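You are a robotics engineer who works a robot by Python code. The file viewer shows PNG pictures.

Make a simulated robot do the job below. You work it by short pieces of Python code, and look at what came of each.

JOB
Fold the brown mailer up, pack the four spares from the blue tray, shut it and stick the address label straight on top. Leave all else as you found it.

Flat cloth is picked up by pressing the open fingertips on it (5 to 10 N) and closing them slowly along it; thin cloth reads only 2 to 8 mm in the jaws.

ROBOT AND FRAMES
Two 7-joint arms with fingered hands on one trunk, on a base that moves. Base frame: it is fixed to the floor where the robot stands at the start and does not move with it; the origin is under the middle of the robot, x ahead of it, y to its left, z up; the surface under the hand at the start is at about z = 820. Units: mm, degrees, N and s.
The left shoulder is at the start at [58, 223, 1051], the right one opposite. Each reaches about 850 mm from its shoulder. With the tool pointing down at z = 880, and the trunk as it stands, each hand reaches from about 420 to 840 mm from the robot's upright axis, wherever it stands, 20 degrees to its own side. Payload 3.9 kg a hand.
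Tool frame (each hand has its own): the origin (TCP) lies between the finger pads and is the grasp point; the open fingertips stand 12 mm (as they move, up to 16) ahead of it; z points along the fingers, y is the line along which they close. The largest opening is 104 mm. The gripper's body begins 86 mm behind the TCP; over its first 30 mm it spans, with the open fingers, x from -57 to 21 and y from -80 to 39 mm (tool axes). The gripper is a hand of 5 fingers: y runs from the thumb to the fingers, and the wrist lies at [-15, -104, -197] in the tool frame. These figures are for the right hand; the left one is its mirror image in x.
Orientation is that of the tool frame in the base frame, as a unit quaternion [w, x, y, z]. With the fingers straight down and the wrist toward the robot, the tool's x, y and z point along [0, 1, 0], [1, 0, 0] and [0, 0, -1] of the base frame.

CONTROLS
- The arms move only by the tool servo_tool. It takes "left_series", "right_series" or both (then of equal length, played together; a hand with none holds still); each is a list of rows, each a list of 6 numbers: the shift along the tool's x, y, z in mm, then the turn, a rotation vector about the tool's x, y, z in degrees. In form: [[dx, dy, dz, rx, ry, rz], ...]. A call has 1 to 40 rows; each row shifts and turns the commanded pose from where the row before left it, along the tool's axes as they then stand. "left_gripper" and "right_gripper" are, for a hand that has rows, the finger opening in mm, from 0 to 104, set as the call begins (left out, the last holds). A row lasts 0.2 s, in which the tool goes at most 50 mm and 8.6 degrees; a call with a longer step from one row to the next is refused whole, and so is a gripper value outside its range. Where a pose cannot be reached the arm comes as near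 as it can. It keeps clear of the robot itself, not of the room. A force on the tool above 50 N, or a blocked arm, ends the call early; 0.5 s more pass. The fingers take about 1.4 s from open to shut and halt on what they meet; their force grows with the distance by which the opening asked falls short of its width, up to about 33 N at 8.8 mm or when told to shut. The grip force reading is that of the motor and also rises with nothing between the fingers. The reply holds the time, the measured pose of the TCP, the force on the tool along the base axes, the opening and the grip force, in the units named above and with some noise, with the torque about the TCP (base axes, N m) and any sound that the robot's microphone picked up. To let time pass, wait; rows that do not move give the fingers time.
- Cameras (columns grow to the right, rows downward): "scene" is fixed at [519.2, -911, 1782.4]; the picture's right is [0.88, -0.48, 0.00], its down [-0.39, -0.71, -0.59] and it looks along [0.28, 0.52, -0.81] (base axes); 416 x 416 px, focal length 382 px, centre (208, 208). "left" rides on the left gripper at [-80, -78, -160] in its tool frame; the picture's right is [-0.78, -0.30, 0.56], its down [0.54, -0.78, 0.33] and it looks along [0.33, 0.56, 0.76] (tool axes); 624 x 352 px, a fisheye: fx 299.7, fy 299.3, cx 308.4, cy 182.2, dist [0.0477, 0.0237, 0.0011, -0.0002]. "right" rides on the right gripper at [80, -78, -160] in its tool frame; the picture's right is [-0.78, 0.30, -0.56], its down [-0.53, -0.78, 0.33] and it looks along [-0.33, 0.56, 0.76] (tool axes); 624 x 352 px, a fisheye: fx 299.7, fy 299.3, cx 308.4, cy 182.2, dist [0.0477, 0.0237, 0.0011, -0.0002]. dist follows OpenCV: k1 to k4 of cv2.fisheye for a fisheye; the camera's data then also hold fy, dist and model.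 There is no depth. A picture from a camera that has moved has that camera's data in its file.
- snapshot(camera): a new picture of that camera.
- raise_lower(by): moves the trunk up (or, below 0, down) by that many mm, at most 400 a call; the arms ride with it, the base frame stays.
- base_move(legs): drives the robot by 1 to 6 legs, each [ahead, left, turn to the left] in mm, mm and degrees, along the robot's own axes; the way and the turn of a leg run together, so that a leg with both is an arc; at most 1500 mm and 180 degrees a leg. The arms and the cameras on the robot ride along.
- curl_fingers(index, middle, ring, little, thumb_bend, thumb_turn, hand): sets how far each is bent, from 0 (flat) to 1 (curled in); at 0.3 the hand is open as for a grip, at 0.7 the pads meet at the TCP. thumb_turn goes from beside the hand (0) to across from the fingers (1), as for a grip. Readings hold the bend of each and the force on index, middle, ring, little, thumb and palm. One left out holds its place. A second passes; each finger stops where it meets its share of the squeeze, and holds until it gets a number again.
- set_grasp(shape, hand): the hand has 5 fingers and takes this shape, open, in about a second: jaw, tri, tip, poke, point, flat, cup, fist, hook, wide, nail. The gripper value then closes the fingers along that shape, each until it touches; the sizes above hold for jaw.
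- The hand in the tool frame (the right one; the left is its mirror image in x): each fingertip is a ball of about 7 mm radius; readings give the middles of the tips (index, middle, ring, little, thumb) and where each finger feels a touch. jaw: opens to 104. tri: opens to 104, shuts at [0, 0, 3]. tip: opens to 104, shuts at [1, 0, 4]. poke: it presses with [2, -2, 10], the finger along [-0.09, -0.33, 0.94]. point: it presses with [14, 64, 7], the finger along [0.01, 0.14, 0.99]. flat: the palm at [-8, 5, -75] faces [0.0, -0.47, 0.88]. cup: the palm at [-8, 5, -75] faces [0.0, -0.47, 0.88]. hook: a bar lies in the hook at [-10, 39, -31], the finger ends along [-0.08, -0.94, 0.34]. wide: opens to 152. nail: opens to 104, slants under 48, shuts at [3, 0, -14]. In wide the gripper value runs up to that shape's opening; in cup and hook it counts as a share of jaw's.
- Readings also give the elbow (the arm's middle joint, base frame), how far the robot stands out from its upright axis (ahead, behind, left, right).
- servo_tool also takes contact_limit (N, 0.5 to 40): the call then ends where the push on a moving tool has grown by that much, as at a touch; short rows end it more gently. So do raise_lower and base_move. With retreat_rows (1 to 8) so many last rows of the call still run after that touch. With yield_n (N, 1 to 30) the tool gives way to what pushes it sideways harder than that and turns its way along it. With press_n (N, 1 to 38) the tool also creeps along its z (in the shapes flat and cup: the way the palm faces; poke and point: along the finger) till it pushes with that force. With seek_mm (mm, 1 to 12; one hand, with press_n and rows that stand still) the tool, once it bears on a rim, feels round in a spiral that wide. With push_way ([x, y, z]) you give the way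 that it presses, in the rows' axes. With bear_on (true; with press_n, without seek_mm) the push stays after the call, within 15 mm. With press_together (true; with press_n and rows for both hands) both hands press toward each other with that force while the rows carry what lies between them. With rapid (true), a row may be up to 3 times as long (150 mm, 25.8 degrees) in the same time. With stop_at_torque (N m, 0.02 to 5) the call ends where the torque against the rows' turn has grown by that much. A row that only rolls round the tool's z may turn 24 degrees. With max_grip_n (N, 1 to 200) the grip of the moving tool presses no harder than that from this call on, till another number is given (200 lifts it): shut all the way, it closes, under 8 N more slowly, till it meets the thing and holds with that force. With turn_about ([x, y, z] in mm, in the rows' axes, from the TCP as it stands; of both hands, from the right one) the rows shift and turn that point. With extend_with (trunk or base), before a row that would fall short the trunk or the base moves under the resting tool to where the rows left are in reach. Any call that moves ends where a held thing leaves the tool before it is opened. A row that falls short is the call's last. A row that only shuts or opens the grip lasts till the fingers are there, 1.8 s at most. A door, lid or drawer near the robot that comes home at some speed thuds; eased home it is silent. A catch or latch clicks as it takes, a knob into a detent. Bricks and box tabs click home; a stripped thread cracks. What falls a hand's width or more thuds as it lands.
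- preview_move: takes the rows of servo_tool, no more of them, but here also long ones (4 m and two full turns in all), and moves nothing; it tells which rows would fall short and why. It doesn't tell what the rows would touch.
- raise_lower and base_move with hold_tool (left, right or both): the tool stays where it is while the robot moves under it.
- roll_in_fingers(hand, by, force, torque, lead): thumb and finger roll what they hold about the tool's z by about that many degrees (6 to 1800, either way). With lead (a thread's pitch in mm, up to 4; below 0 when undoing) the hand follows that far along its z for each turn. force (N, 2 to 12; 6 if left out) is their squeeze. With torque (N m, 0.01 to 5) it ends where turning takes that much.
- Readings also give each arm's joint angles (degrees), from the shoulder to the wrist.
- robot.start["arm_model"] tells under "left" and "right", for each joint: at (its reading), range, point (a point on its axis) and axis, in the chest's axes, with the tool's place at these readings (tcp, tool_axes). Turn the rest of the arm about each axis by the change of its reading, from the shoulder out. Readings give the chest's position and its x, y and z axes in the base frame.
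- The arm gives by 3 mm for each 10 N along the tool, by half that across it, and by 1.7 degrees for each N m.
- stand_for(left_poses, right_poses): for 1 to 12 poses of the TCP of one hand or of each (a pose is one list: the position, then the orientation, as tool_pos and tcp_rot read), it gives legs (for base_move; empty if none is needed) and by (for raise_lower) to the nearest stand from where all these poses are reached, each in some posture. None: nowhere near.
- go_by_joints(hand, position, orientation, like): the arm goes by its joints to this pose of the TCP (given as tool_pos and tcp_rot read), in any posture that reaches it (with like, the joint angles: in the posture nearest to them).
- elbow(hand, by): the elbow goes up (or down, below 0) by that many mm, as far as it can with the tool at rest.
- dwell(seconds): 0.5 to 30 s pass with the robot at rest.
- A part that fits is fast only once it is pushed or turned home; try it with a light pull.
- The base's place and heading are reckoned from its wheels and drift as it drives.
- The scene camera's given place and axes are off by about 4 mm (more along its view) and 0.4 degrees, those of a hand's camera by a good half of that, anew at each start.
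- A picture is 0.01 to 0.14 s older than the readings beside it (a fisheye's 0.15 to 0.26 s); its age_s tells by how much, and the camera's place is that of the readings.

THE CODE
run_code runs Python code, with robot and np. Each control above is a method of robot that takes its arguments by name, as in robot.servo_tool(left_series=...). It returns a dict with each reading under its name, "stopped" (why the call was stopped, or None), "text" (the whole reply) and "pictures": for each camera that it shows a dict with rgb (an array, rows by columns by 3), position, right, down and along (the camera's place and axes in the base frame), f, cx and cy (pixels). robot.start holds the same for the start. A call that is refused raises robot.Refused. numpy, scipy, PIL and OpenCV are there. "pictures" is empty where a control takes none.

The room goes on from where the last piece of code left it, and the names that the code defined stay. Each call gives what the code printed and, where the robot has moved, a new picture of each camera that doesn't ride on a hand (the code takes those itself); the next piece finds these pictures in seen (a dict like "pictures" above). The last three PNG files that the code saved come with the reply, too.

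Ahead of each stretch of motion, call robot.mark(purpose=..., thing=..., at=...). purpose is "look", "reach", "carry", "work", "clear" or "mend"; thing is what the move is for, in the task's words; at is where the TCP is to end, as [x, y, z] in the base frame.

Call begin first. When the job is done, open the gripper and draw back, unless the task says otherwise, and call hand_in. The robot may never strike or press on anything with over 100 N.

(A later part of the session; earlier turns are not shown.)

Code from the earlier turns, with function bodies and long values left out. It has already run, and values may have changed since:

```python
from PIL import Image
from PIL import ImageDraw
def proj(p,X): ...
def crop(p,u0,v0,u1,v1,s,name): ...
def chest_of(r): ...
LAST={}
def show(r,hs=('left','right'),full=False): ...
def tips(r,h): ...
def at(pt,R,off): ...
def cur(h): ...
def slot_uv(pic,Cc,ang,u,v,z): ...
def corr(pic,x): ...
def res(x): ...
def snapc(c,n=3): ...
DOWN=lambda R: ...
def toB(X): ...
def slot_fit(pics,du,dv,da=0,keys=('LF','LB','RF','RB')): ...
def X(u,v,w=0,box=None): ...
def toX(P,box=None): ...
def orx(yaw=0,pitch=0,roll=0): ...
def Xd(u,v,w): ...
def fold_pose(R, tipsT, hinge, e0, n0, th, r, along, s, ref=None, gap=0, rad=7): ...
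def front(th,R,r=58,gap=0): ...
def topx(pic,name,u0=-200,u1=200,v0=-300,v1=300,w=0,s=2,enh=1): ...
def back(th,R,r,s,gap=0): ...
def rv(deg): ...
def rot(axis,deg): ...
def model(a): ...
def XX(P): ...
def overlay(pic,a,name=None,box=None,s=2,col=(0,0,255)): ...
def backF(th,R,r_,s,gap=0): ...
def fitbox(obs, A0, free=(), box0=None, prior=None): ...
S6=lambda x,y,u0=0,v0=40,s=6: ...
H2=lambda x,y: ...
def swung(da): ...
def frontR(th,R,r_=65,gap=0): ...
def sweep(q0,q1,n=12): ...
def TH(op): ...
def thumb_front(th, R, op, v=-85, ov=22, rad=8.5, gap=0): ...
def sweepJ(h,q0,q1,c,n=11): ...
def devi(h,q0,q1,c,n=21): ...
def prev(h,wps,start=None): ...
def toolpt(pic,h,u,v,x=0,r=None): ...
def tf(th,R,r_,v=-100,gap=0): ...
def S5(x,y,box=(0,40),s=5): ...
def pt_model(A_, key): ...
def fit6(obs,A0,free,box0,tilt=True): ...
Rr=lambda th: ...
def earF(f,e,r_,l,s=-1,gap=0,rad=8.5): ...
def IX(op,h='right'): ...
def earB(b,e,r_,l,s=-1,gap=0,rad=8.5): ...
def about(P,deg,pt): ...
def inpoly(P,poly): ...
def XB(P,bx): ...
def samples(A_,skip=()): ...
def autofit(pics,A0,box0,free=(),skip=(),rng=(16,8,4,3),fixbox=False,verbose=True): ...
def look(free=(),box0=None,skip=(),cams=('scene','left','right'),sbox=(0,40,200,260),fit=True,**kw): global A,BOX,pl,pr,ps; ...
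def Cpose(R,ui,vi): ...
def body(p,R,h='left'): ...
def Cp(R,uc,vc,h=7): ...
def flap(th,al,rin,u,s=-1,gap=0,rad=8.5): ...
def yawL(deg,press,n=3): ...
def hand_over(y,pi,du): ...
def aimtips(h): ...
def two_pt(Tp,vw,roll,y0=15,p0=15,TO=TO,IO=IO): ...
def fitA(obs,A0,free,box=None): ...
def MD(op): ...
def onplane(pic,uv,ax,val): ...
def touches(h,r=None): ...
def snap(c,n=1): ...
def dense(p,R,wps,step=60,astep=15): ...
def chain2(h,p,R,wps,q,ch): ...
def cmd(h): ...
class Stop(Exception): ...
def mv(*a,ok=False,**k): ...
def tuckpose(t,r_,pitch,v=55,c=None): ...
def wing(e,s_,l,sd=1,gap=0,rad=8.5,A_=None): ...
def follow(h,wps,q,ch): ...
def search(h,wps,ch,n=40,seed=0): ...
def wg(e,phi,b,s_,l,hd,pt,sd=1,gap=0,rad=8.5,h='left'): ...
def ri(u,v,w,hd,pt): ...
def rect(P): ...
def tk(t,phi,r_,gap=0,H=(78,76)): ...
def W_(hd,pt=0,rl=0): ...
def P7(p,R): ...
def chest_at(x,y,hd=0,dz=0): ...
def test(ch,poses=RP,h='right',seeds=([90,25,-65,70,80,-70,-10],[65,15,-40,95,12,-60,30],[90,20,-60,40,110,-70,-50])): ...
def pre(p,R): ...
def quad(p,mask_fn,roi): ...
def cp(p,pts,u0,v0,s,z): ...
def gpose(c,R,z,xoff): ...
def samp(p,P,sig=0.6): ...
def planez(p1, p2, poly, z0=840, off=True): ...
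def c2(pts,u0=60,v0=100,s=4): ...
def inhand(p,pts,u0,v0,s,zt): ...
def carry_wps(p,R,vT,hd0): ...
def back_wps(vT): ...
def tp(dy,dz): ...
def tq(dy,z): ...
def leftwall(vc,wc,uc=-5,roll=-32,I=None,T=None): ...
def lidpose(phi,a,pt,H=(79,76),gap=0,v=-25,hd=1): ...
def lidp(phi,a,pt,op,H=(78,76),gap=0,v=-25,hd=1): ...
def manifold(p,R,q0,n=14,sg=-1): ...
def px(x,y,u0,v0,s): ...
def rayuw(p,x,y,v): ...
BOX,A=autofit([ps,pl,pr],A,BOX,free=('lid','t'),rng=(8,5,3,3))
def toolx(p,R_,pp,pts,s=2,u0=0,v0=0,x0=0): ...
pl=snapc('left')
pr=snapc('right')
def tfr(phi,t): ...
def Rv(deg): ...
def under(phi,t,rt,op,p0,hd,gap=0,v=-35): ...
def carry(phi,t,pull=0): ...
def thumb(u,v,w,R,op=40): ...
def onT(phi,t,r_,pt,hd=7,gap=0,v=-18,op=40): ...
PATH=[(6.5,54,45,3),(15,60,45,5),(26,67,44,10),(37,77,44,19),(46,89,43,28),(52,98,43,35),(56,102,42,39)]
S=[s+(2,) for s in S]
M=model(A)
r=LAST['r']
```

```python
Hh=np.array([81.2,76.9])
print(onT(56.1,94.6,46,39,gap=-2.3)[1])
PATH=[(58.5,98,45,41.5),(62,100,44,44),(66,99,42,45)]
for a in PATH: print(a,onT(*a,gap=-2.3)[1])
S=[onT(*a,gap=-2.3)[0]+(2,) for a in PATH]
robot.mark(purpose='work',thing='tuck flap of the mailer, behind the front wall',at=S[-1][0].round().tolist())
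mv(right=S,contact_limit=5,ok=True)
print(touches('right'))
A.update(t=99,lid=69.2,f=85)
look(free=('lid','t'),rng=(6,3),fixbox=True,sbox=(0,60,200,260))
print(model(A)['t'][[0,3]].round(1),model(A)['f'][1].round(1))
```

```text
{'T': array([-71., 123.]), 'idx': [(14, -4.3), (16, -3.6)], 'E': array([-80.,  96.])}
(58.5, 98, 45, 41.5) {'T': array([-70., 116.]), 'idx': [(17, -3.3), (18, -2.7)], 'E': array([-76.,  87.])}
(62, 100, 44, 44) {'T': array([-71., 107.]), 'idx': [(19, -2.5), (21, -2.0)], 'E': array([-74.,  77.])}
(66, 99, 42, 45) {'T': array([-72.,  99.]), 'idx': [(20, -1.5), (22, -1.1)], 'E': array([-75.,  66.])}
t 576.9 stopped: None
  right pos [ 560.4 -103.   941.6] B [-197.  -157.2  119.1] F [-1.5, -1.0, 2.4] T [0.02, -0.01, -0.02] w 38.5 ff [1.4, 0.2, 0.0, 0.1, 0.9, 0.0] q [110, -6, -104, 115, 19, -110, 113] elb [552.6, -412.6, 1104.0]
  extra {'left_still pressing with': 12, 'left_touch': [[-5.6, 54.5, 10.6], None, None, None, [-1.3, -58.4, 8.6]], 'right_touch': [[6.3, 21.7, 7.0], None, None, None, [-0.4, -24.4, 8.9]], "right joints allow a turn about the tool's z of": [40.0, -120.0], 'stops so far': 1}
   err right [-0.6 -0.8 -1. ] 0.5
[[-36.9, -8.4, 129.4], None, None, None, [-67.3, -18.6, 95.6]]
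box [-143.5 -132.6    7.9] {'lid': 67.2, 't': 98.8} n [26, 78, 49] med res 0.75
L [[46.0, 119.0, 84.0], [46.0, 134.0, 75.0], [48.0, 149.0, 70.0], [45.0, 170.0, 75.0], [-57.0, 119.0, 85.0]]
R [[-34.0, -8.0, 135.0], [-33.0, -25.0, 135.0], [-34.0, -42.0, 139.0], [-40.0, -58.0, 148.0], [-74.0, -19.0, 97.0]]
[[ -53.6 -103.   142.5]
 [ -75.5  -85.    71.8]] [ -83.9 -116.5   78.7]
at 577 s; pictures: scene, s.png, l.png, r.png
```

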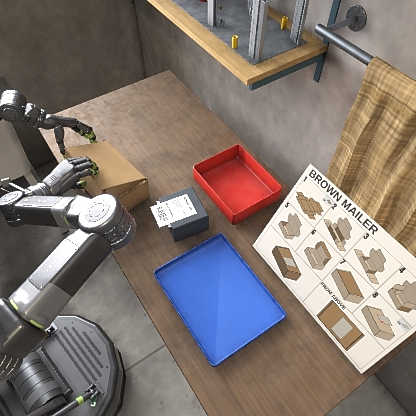

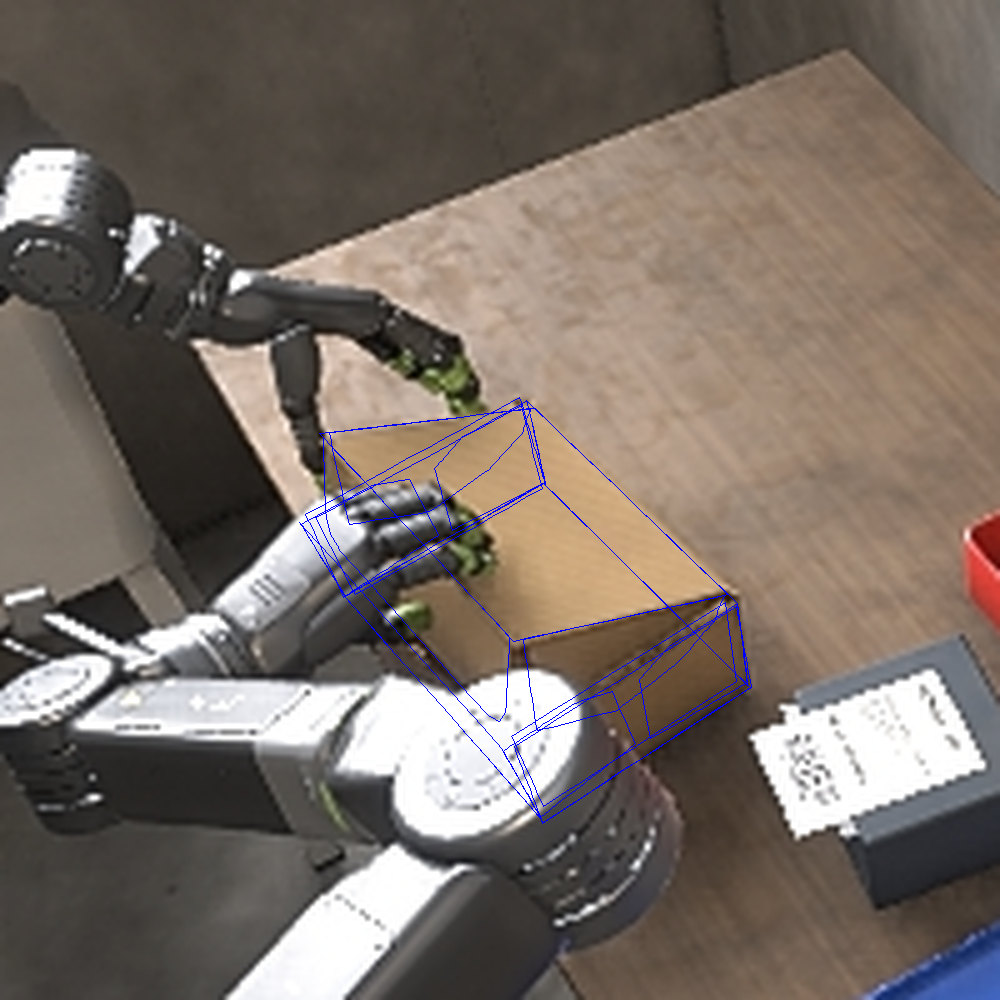

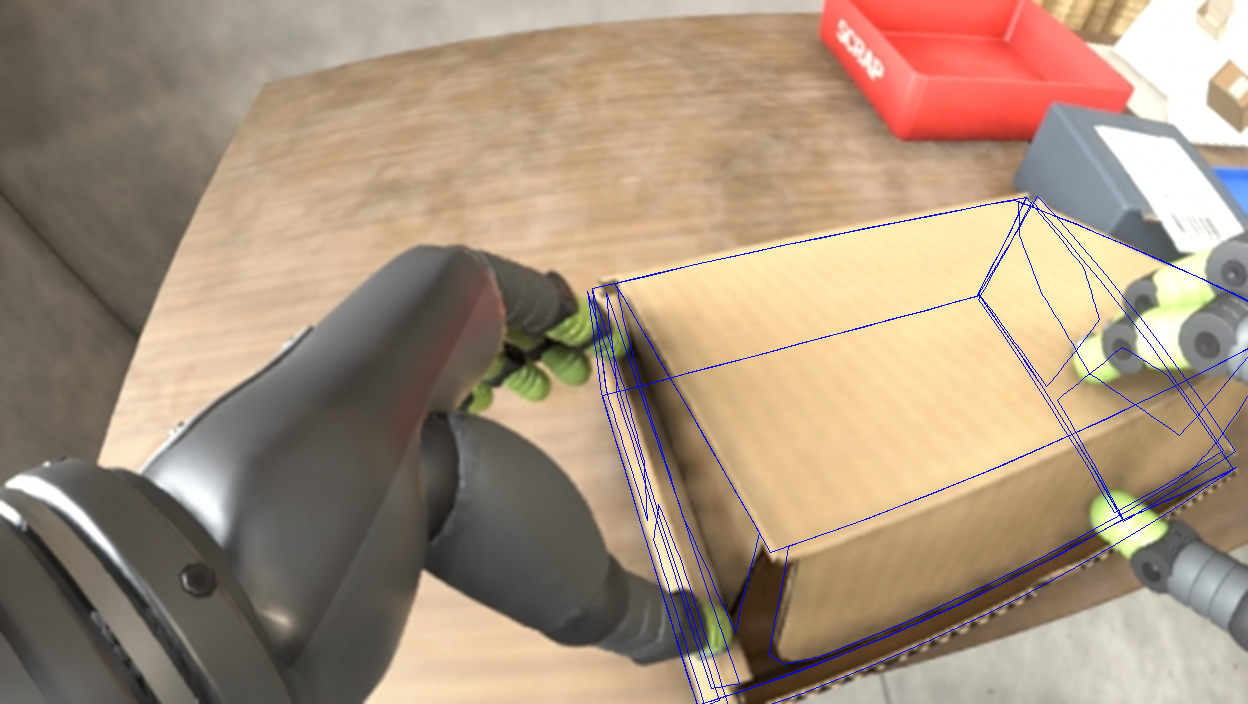

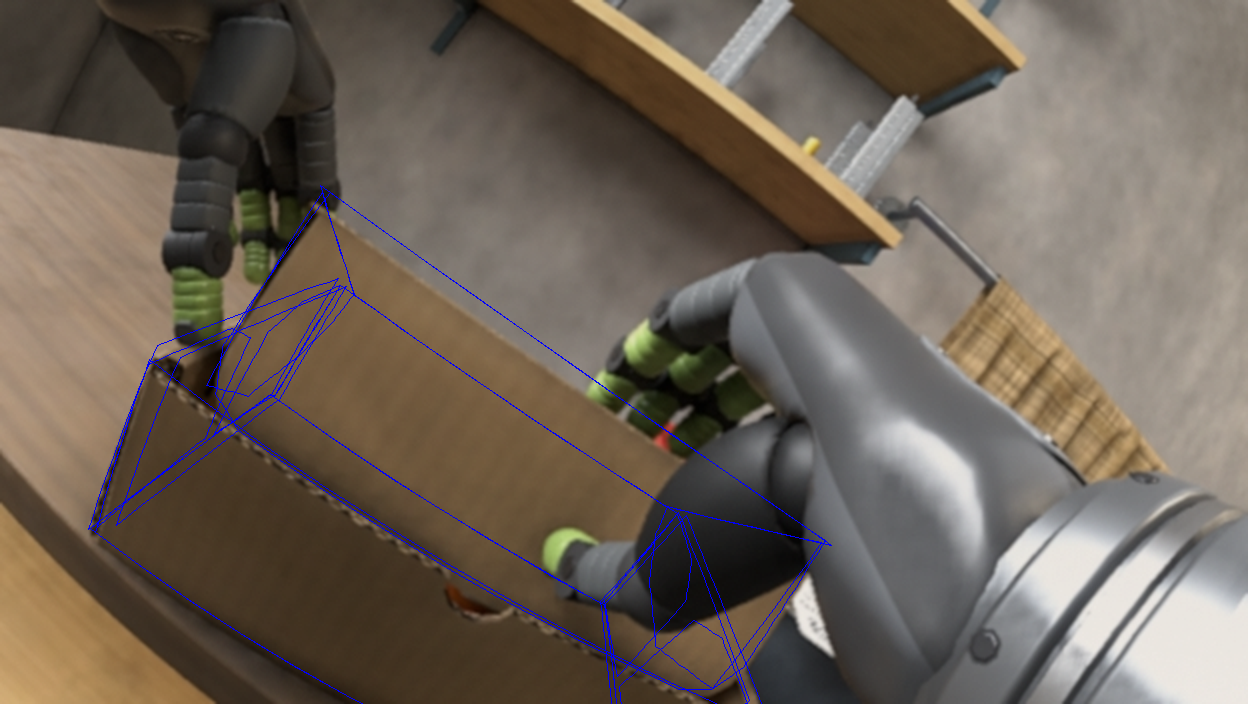

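```python
S=[]
for phi,a,pt in ((70,24,36),(75,26,25),(79,27,18)):
    wp,info=lidpose(phi,a,pt,H=(81,76.5),gap=-1.5,v=-8,hd=5); S.append(wp+(2,)); print(info)
robot.mark(purpose='work',thing='lid of the mailer',at=S[-1][0].round().tolist())
mv(right=S,contact_limit=6,ok=True)
print(touches('right'))
A.update(t=91,lid=82,f=85)
look(free=('lid','t'),rng=(6,3),fixbox=True,sbox=(0,60,200,260))
print(model(A)['t'][[0,3]].round(1),model(A)['f'][1].round(1))
crop(pl,330,200,624,352,4,'l.png')
```

```text
{'I': array([-35., 126.]), 'T': array([-78.,  97.]), 't': 93, 'r': 36, 'E': array([-81.,  57.])}
{'I': array([-37., 115.]), 'T': array([-85.,  95.]), 't': 76, 'r': 30, 'E': array([-100.,   51.])}
{'I': array([-38., 107.]), 'T': array([-89.,  92.]), 't': 60, 'r': 26, 'E': array([-115.,   49.])}
t 578.6 stopped: None
  right pos [ 553.6 -102.5  925.2] B [-203.7 -156.1  102.7] F [0.6, 0.1, 1.6] T [0.01, -0.04, -0.03] w 40.2 ff [0.1, 2.0, 0.1, 0.0, 0.0, 0.0] q [103, -2, -88, 107, 40, -104, 99] elb [558.5, -428.5, 1076.3]
  extra {'left_still pressing with': 12, 'left_touch': [[-5.6, 54.8, 10.2], None, None, None, [-1.5, -58.7, 9.1]], 'right_touch': [None, [-7.6, 26.0, 12.4], None, None, None], "right joints allow a turn about the tool's z of": [70.0, -210.0], 'stops so far': 1}
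   err right [ 0.7  1.  -0. ] 0.1
[None, [-33.7, -20.1, 99.0], None, None, None]
box [-143.5 -132.6    7.9] {'lid': 79.7, 't': 91.8} n [29, 50, 35] med res 1.05
L [[46.0, 119.0, 84.0], [46.0, 134.0, 75.0], [48.0, 149.0, 70.0], [45.0, 170.0, 75.0], [-57.0, 119.0, 85.0]]
R [[-36.0, -8.0, 107.0], [-35.0, -24.0, 108.0], [-34.0, -40.0, 112.0], [-36.0, -55.0, 124.0], [-89.0, -17.0, 91.0]]
[[ -64.6 -103.   111.8]
 [ -79.6  -85.    39.3]] [ -83.9 -116.5   78.7]
at 579 s; pictures: scene, s.png, r.png, l.png
```

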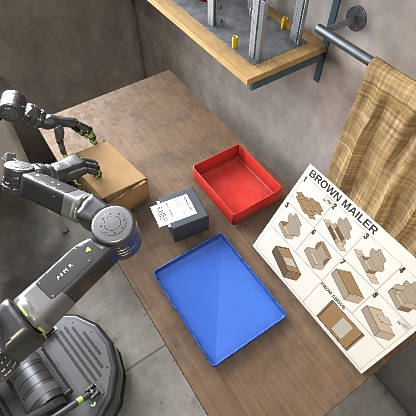

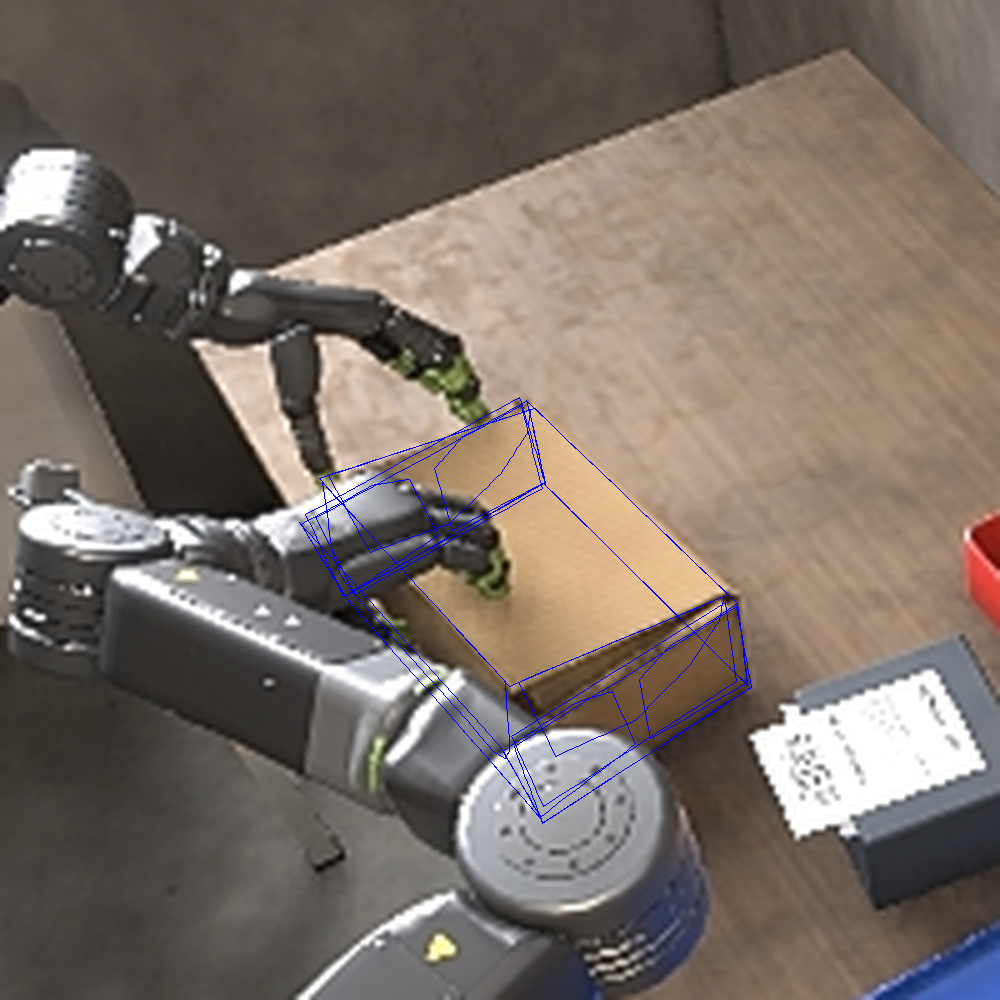

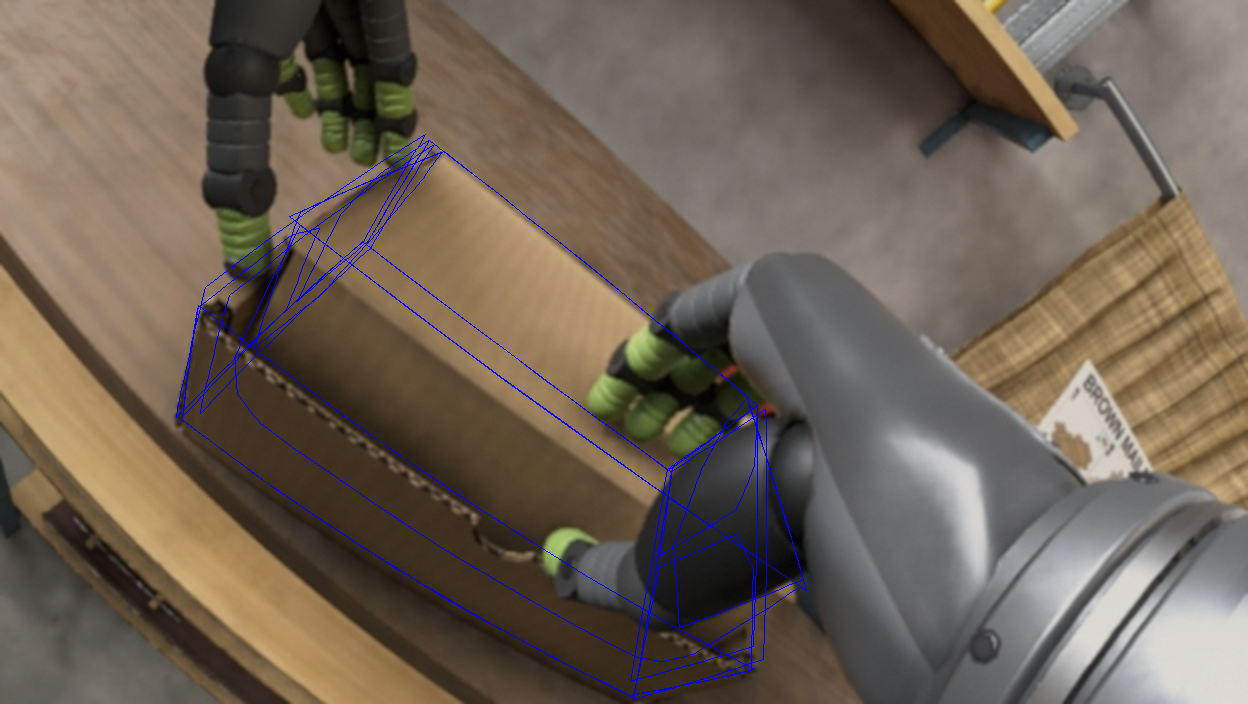

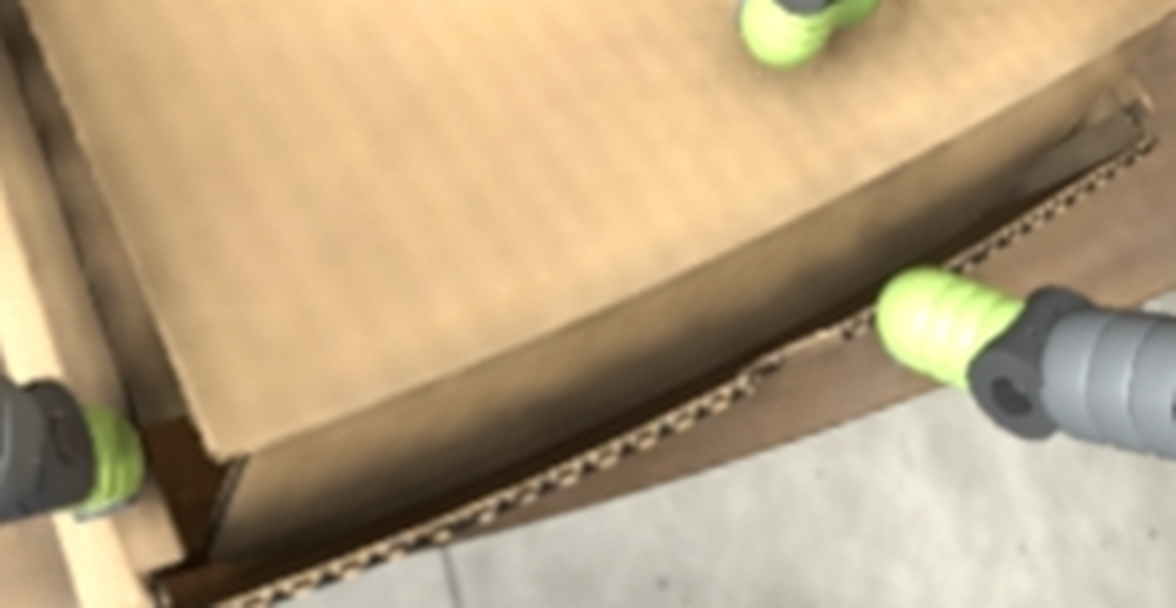

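```python
S=[]
for phi,a,pt in ((84,28,11),(88.5,29,4),(93,29,2)):
    wp,info=lidpose(phi,a,pt,H=(81,76.5),gap=-1.5,v=-8,hd=5); S.append(wp+(2,)); print(info)
robot.mark(purpose='work',thing='lid of the mailer, pressed home',at=S[-1][0].round().tolist())
mv(right=S,contact_limit=6,ok=True)
print(touches('right'))
A.update(t=88,lid=93,f=85)
look(fit=False,sbox=(0,60,200,260))
crop(pl,330,200,624,352,4,'l.png')
```

```text
{'I': array([-40.,  96.]), 'T': array([-91.,  88.]), 't': 37, 'r': 23, 'E': array([-131.,   54.])}
{'I': array([-40.,  87.]), 'T': array([-92.,  85.]), 't': 12, 'r': 24, 'E': array([-142.,   68.])}
{'I': array([-40.,  77.]), 'T': array([-93.,  77.]), 't': -3, 'r': 25, 'E': array([-143.,   69.])}
t 580.7 stopped: stopped in row 6 (right hand): the force on the tool changed by as much as was asked; the commanded pose now lies on the row's line, as far along as the tool got
  right pos [ 551.  -103.3  908. ] B [-206.3 -156.6   85.5] F [0.2, 0.4, 0.6] T [0.01, -0.03, -0.02] w 39.8 ff [0.5, 0.2, 0.1, 0.0, 0.0, 0.1] q [103, -1, -85, 100, 55, -98, 93] elb [562.6, -435.4, 1075.3]
  extra {'left_still pressing with': 12, 'left_touch': [[-6.4, 55.2, 9.5], None, None, None, [-2.0, -57.7, 8.9]], 'right_touch': [[10.1, 28.2, 12.3], None, None, None, None], "right joints allow a turn about the tool's z of": [70.0, -180.0], 'stops so far': 1, 'stopped in row 6 (right hand)': "the force on the tool changed by as much as was asked; the commanded pose now lies on the row's line, as far along as the tool got"}
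   err right [0.  0.6 5.2] 0.5
[[-37.8, -2.6, 74.4], None, None, None, None]
L [[46.0, 119.0, 84.0], [46.0, 134.0, 75.0], [48.0, 149.0, 70.0], [45.0, 170.0, 75.0], [-57.0, 119.0, 85.0]]
R [[-39.0, -8.0, 82.0], [-38.0, -23.0, 83.0], [-35.0, -40.0, 87.0], [-34.0, -55.0, 99.0], [-94.0, -18.0, 81.0]]
at 581 s; pictures: scene, s.png, r.png, l.png
```

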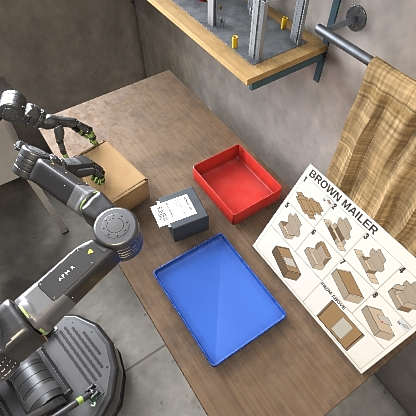

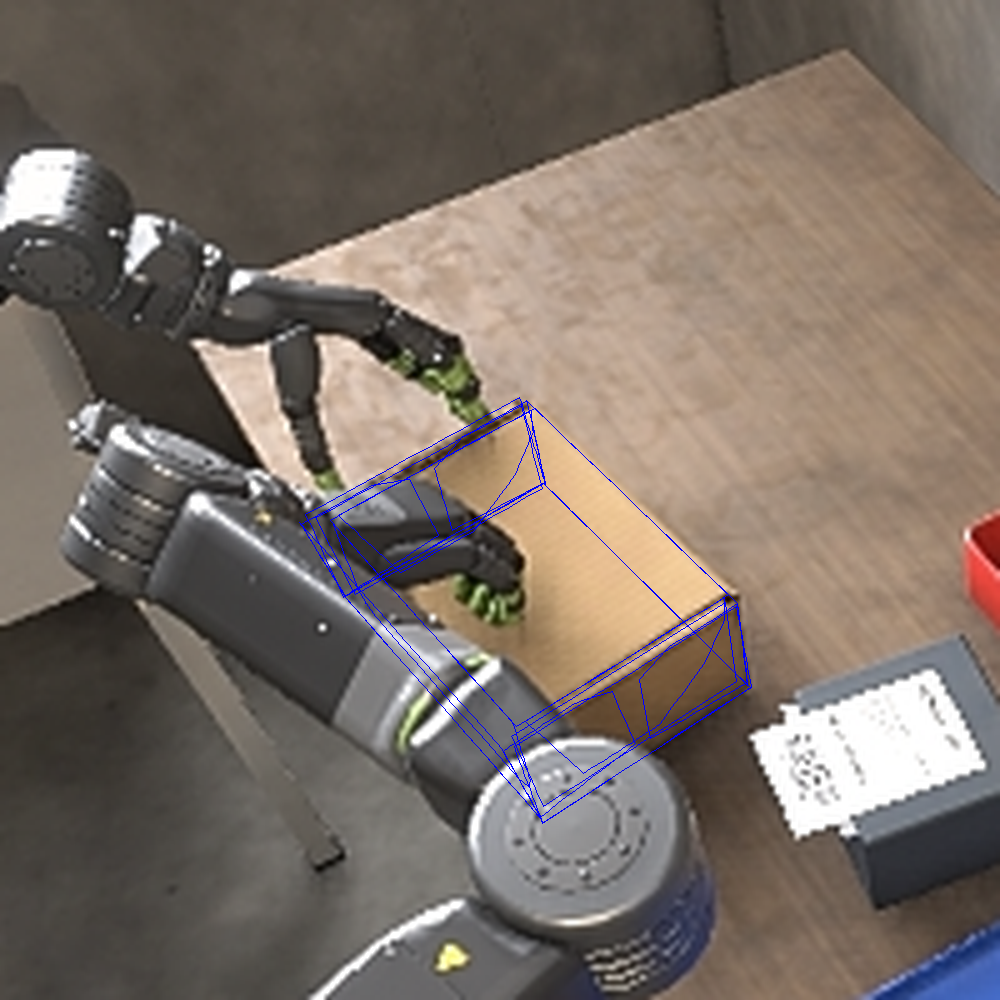

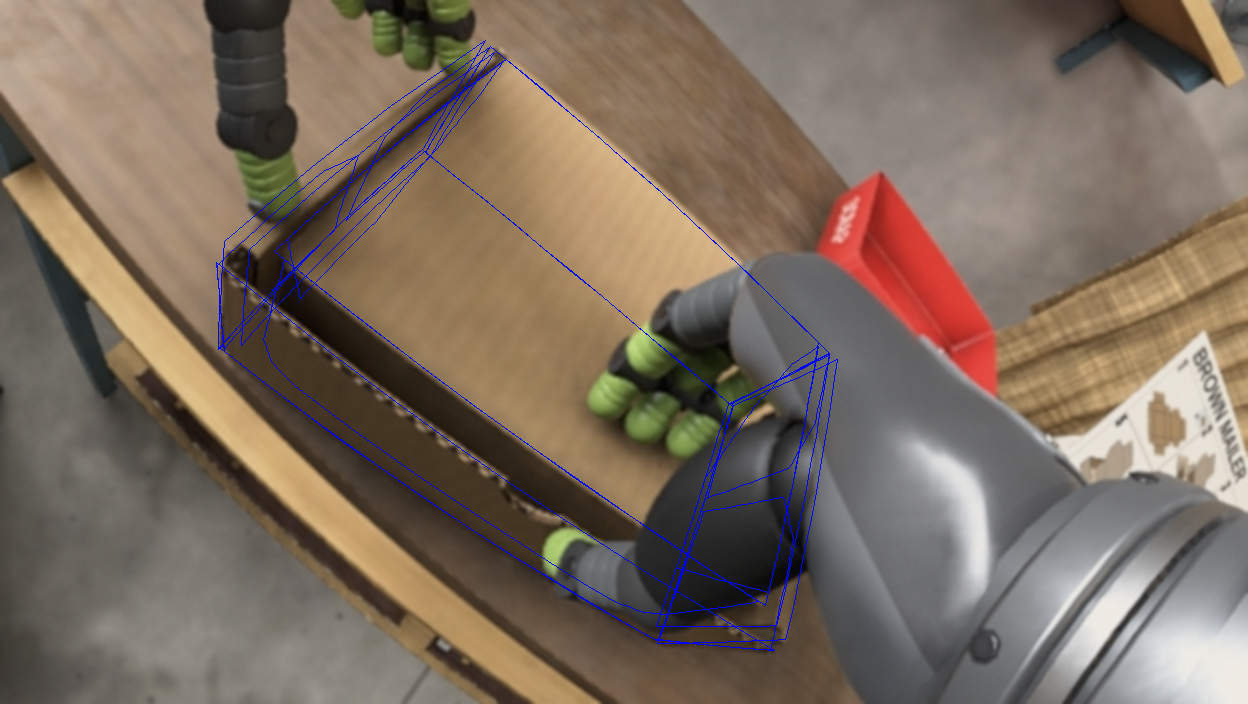

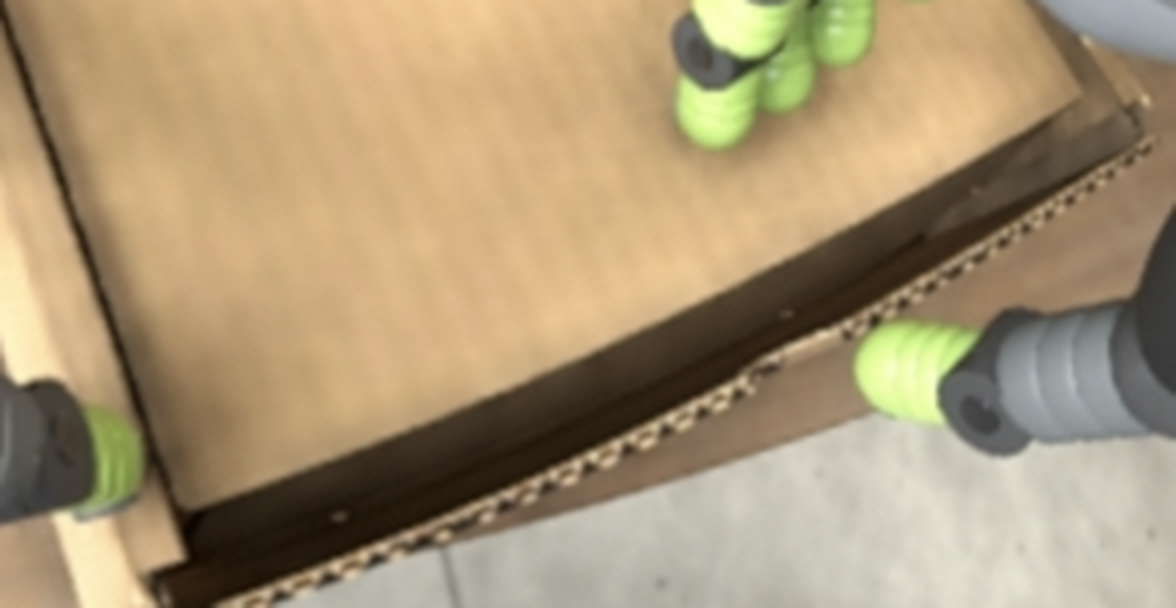

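```python
p_,R_=cur('right')
robot.mark(purpose='clear',thing='lid of the mailer',at=(p_+[0,0,14]).round().tolist())
mv(right=[(p_+[0,0,14],R_,4)],start={'right':cmd('right')},ok=True)
print(touches('right'))
look(fit=False,sbox=(0,60,200,260))
crop(pl,330,200,624,352,4,'l.png')
```

```text
cmd offset right [-0.  -0.  -0.4  0.8 -0.3  0.1]
t 581.9 stopped: None
  right pos [ 551.4 -104.1  920. ] B [-206.  -157.5   97.5] F [-0.3, -0.9, -0.2] T [-0.03, -0.02, -0.01] w 39.8 ff [0.3, 0.1, 0.0, 0.0, 0.0, 0.0] q [107, -1, -86, 99, 59, -97, 94] elb [558.4, -432.6, 1099.7]
  extra {'left_still pressing with': 12, 'left_touch': [[-6.2, 54.5, 9.4], None, None, None, [-2.7, -57.4, 8.7]], 'right_touch': [[10.2, 28.1, 11.7], None, None, None, None], "right joints allow a turn about the tool's z of": [60.0, -170.0], 'stops so far': 1}
   err right [ 0.4 -0.8 -2. ] 0.8
[[-37.8, -3.5, 86.9], None, None, None, None]
L [[46.0, 119.0, 84.0], [46.0, 134.0, 75.0], [48.0, 149.0, 70.0], [45.0, 170.0, 75.0], [-57.0, 119.0, 85.0]]
R [[-38.0, -9.0, 94.0], [-37.0, -24.0, 95.0], [-35.0, -41.0, 99.0], [-33.0, -56.0, 112.0], [-93.0, -19.0, 93.0]]
at 582 s; pictures: scene, s.png, r.png, l.png
```

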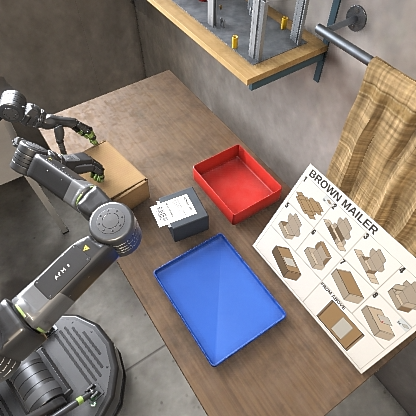

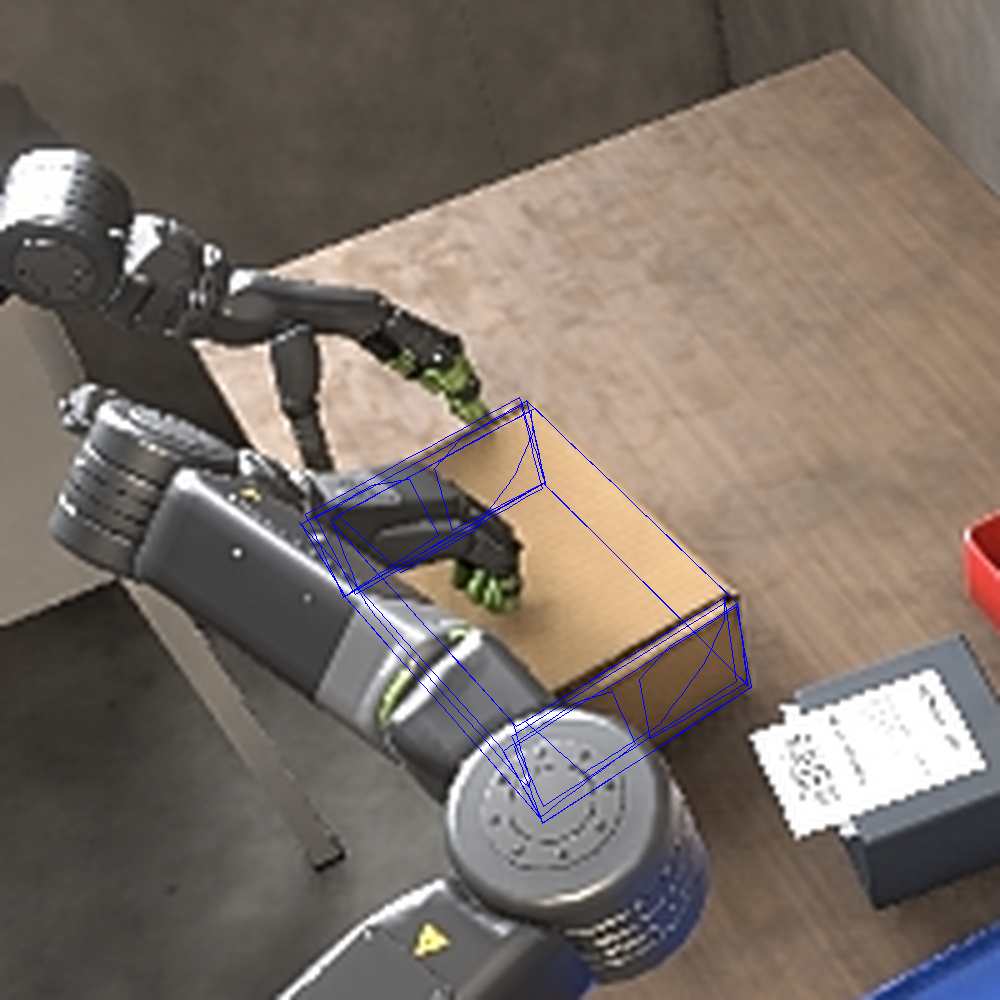

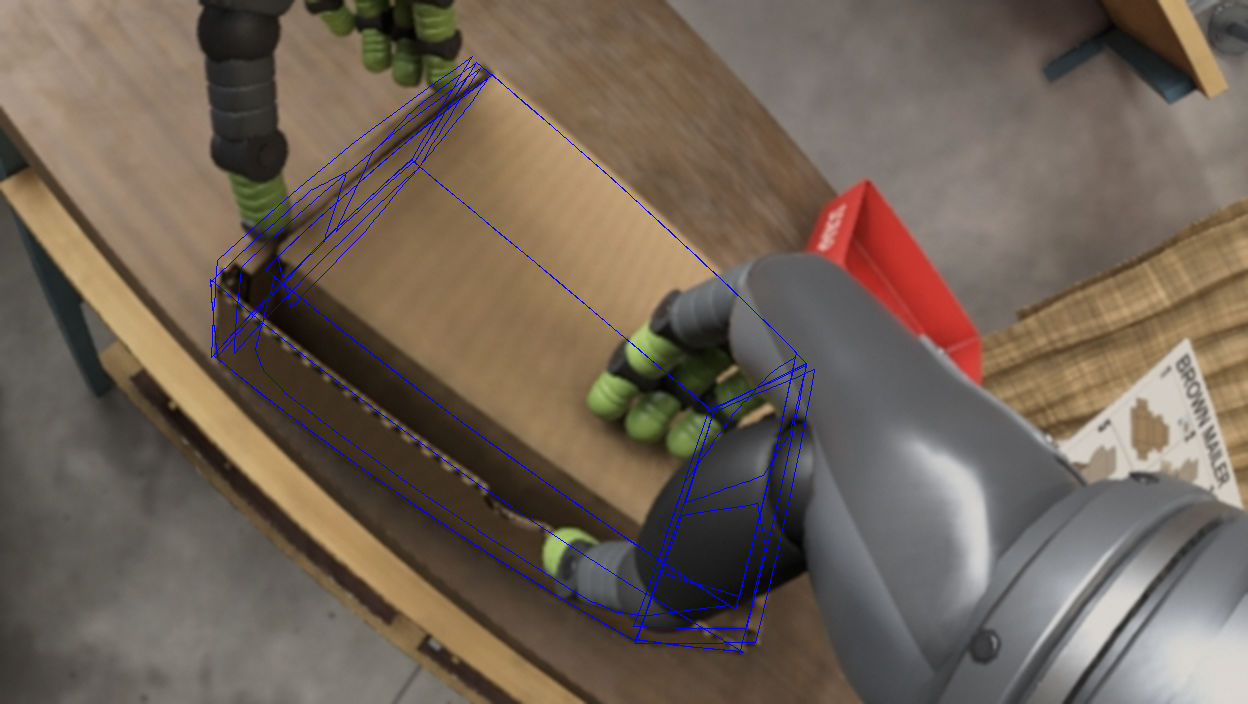

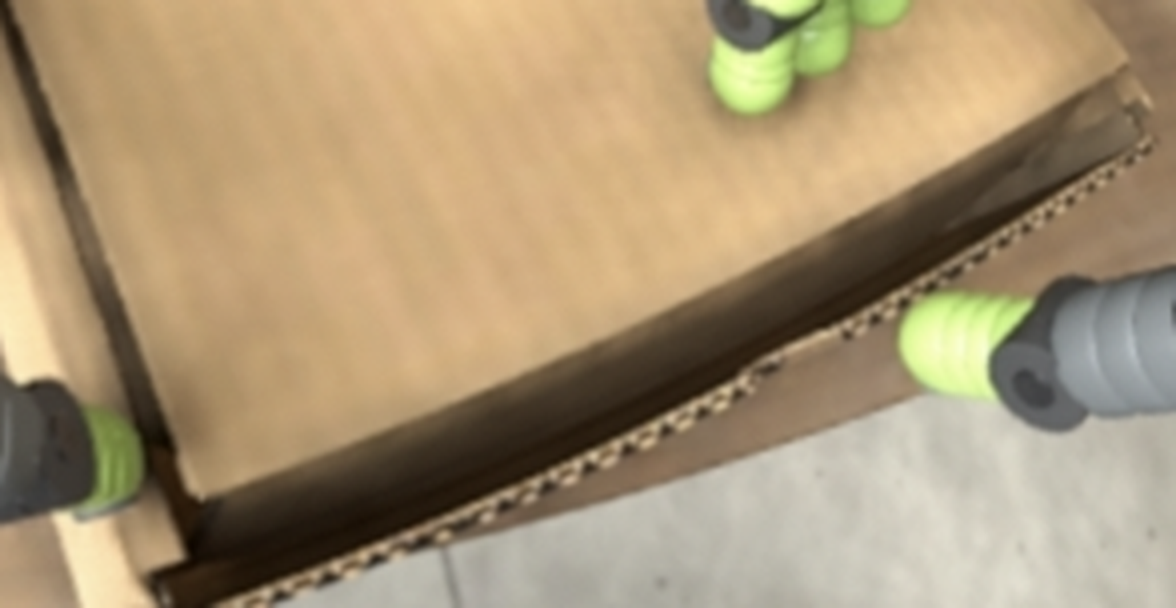

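```python
pl=snapc('left',12); pr=snapc('right',8)
print(toX(pl['position']),toX(pr['position']))
def bright(p,g=0.45):
    q=dict(p); q['rgb']=(255*(p['rgb']/255.)**g).astype(np.uint8); return q
def lines(p,L,box,s,name):
    u0,v0,u1,v1=box; I=Image.fromarray(p['rgb']).crop(box); I=I.resize((I.width*s,I.height*s),Image.LANCZOS); D=ImageDraw.Draw(I)
    for a,b,col in L:
        uv=(proj(p,XX(np.linspace(a,b,15)))-[u0,v0]+.5)*s
        D.line([tuple(x) for x in uv],fill=col)
    I.save(name)
A.update(lid=87.5,b=86.5); L=[]
for t,col in ((86,(255,0,0)),(93,(0,255,0))):
    M=model(dict(A,t=t)); print(M['t'][[0,3]]); e=M['t'][4]; L.append(((e[0],60,e[2]),(e[0],85,e[2]),col)); L.append((M['t'][7],M['t'][6],col)); L.append(((e[0],-20,e[2]),(e[0],0,e[2]),col))
L.append(((-75.5,20,1.5),(-75.5,50,1.5),(0,0,255)))
lines(bright(pl),L,(350,220,600,352),5,'a.png')
lines(bright(pl),[],(290,130,400,352),5,'b.png')
lines(bright(pr),L,(90,100,340,290),5,'c.png')
```

```text
[-78.10953299 139.54988706 260.55016151] [-155.56552057   57.28980728  253.27422769]
[[ -67.47754676 -103.           92.53564897]
 [ -80.32751191  -85.           19.65987525]]
[[ -67.47754676 -103.           92.53564897]
 [ -71.35040752  -85.           18.6370634 ]]
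at 582 s; pictures: a.png, b.png, c.png
```

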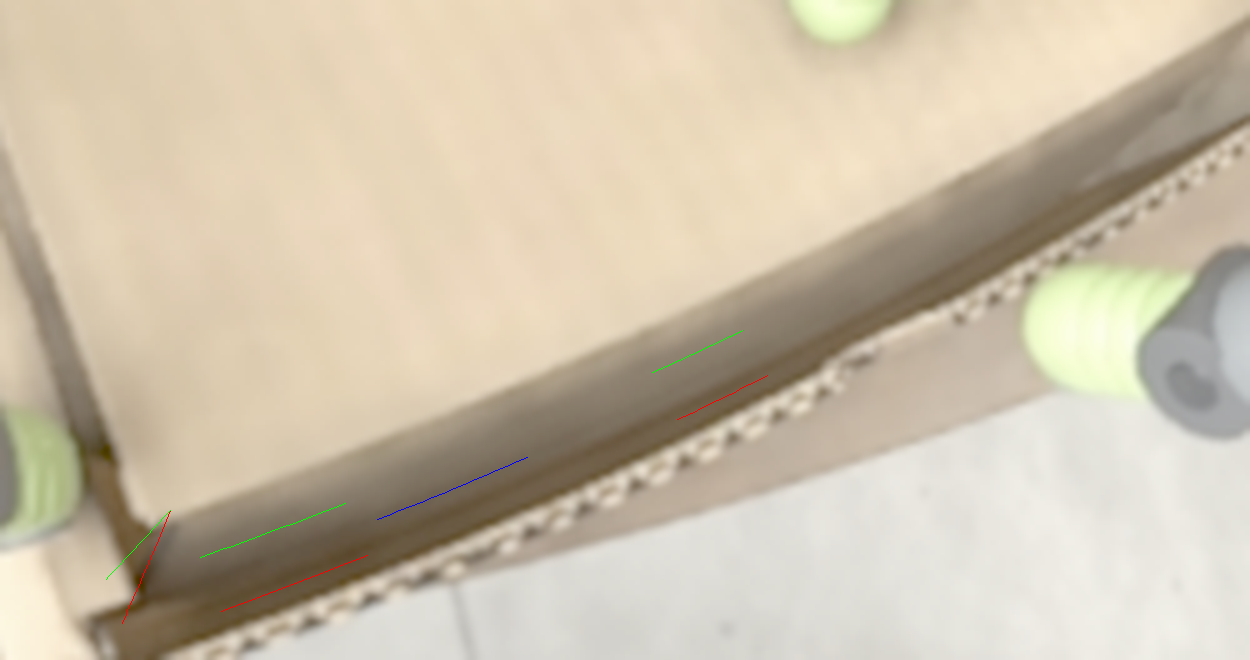

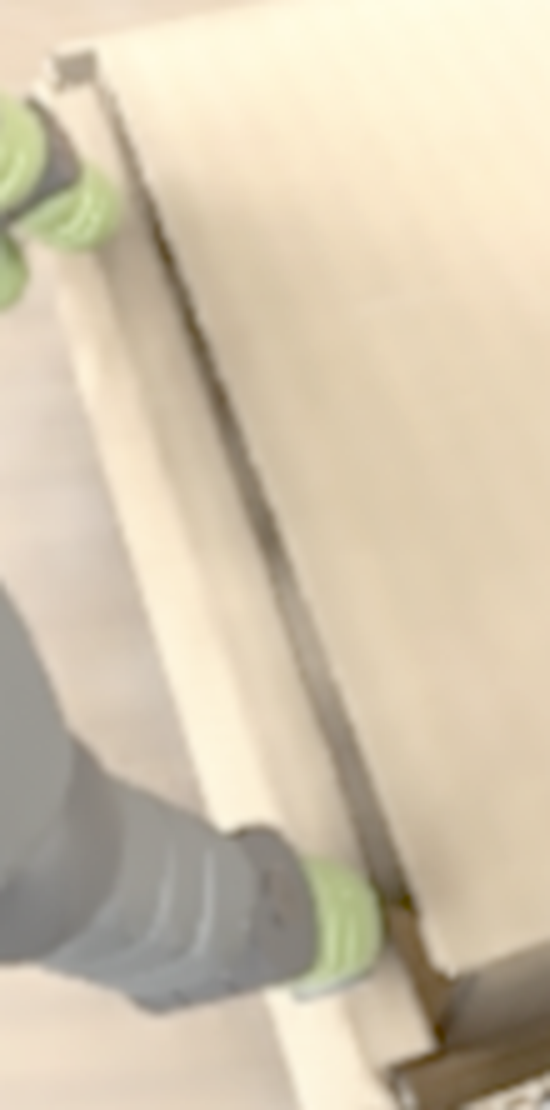

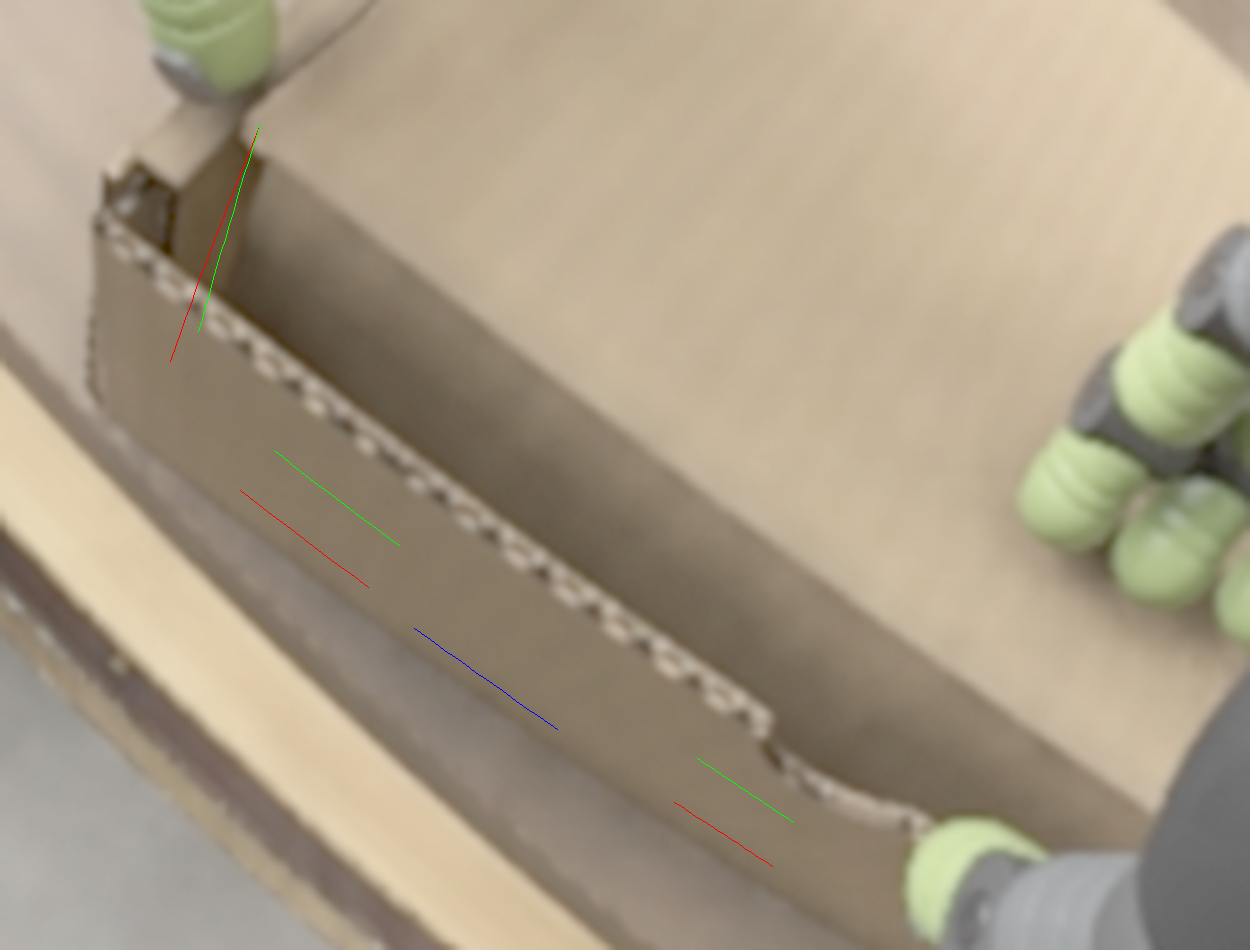

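```python
def ri40(u,v,w,hd,pt): return at(X(u,v,w),orx(hd,pt),np.array([6.5,27.,4.4]))
S=[ri40(-43,-22,90,4,9)+(2,),ri40(-43,-24,82,4,12)+(2,)]
print([toX(s[0]+s[1]@np.array([0.4,-27.5,3])).round() for s in S])
robot.mark(purpose='work',thing='lid and front wall of the mailer, pressed home',at=S[-1][0].round().tolist())
mv(right=S,start={'right':cmd('right')},ok=True); print(touches('right'))
show(robot.servo_tool(right_series=[[0.]*6]*5,press_n=9),('right',)); print(touches('right'),toX(tips(LAST['r'],'right')).round(1))
show(robot.servo_tool(right_series=[[0.]*6]*6,press_n=9,right_gripper=20),('right',)); print(touches('right'))
look(fit=False,sbox=(0,60,200,260))
crop(pl,290,120,624,352,4,'l.png')
```

```text
[array([-96., -32.,  83.]), array([-96., -34.,  72.])]
cmd offset right [-0.4  0.8  2.1  0.3  0.3 -0.1]
t 583.1 stopped: None
  right pos [ 551.6 -121.4  903.8] B [-207.4 -174.7   81.3] F [-0.5, 0.6, 1.4] T [0.02, -0.05, -0.02] w 39.8 ff [0.1, 1.7, 0.1, 0.0, 0.0, 0.0] q [106, 0, -92, 108, 49, -99, 103] elb [563.4, -446.9, 1091.3]
  extra {'left_still pressing with': 12, 'left_touch': [[-5.1, 55.7, 9.9], None, None, None, [-1.3, -58.3, 9.4]], 'right_touch': [None, [-8.0, 25.1, 12.3], None, None, None], "right joints allow a turn about the tool's z of": [80.0, -220.0], 'stops so far': 1}
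   err right [ 0.9 -0.3  0.6] 0.4
[None, [-41.5, -39.2, 74.5], None, None, None]
t 584.3 stopped: None
  right pos [ 552.7 -121.3  902.5] B [-206.2 -174.7   80. ] F [-1.0, -0.8, 9.2] T [0.02, -0.22, -0.01] w 40.2 ff [1.7, 7.0, 0.1, 0.1, 0.1, 0.1] q [106, 0, -92, 108, 48, -99, 103] elb [562.1, -444.9, 1090.7]
  extra {'left_mean force': [-0.55, 3.51, 11.5], 'left_still pressing with': 12, 'left_touch': [[-5.7, 54.9, 9.9], None, None, None, [-2.4, -57.9, 9.5]], 'right_mean force': [-0.59, 0.07, 6.63], 'right_touch': [[9.9, 28.0, 12.5], [-9.3, 24.9, 11.3], None, None, None], "right joints allow a turn about the tool's z of": [80.0, -220.0], 'stops so far': 1}
[[-38.6, -21.3, 73.8], [-40.6, -40.6, 74.4], None, None, None] [[-40.7 -26.4  81.6]
 [-41.5 -42.2  82.6]
 [-39.  -58.6  86.4]
 [-39.8 -73.9  98.7]
 [-95.  -35.   70.9]]
t 586.3 stopped: None
  right pos [ 550.6 -121.6  905.1] B [-208.4 -174.8   82.6] F [-0.7, -1.6, 12.7] T [0.06, 0.0, -0.02] w 11.2 ff [9.1, 2.7, 0.0, 0.0, 0.0, 0.0] q [106, 0, -92, 108, 48, -99, 103] elb [563.2, -447.1, 1091.2]
  extra {'left_mean force': [-0.3, 3.63, 10.62], 'left_still pressing with': 12, 'left_touch': [[-6.9, 58.8, 9.1], None, None, None, [-3.9, -58.0, 9.4]], 'right_mean force': [-1.57, -1.4, 10.14], 'right_touch': [[9.8, 5.4, 8.8], [-8.0, 6.8, 10.1], None, None, None], "right joints allow a turn about the tool's z of": [80.0, -220.0], 'stops so far': 1}
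[[-63.5, -22.7, 75.2], [-60.8, -40.3, 74.2], None, None, None]
L [[51.0, 119.0, 82.0], [48.0, 134.0, 73.0], [49.0, 150.0, 67.0], [46.0, 170.0, 73.0], [-55.0, 120.0, 80.0]]
R [[-64.0, -28.0, 82.0], [-59.0, -44.0, 83.0], [-62.0, -59.0, 84.0], [-62.0, -74.0, 96.0], [-78.0, -33.0, 80.0]]
at 587 s; pictures: scene, s.png, r.png, l.png
```

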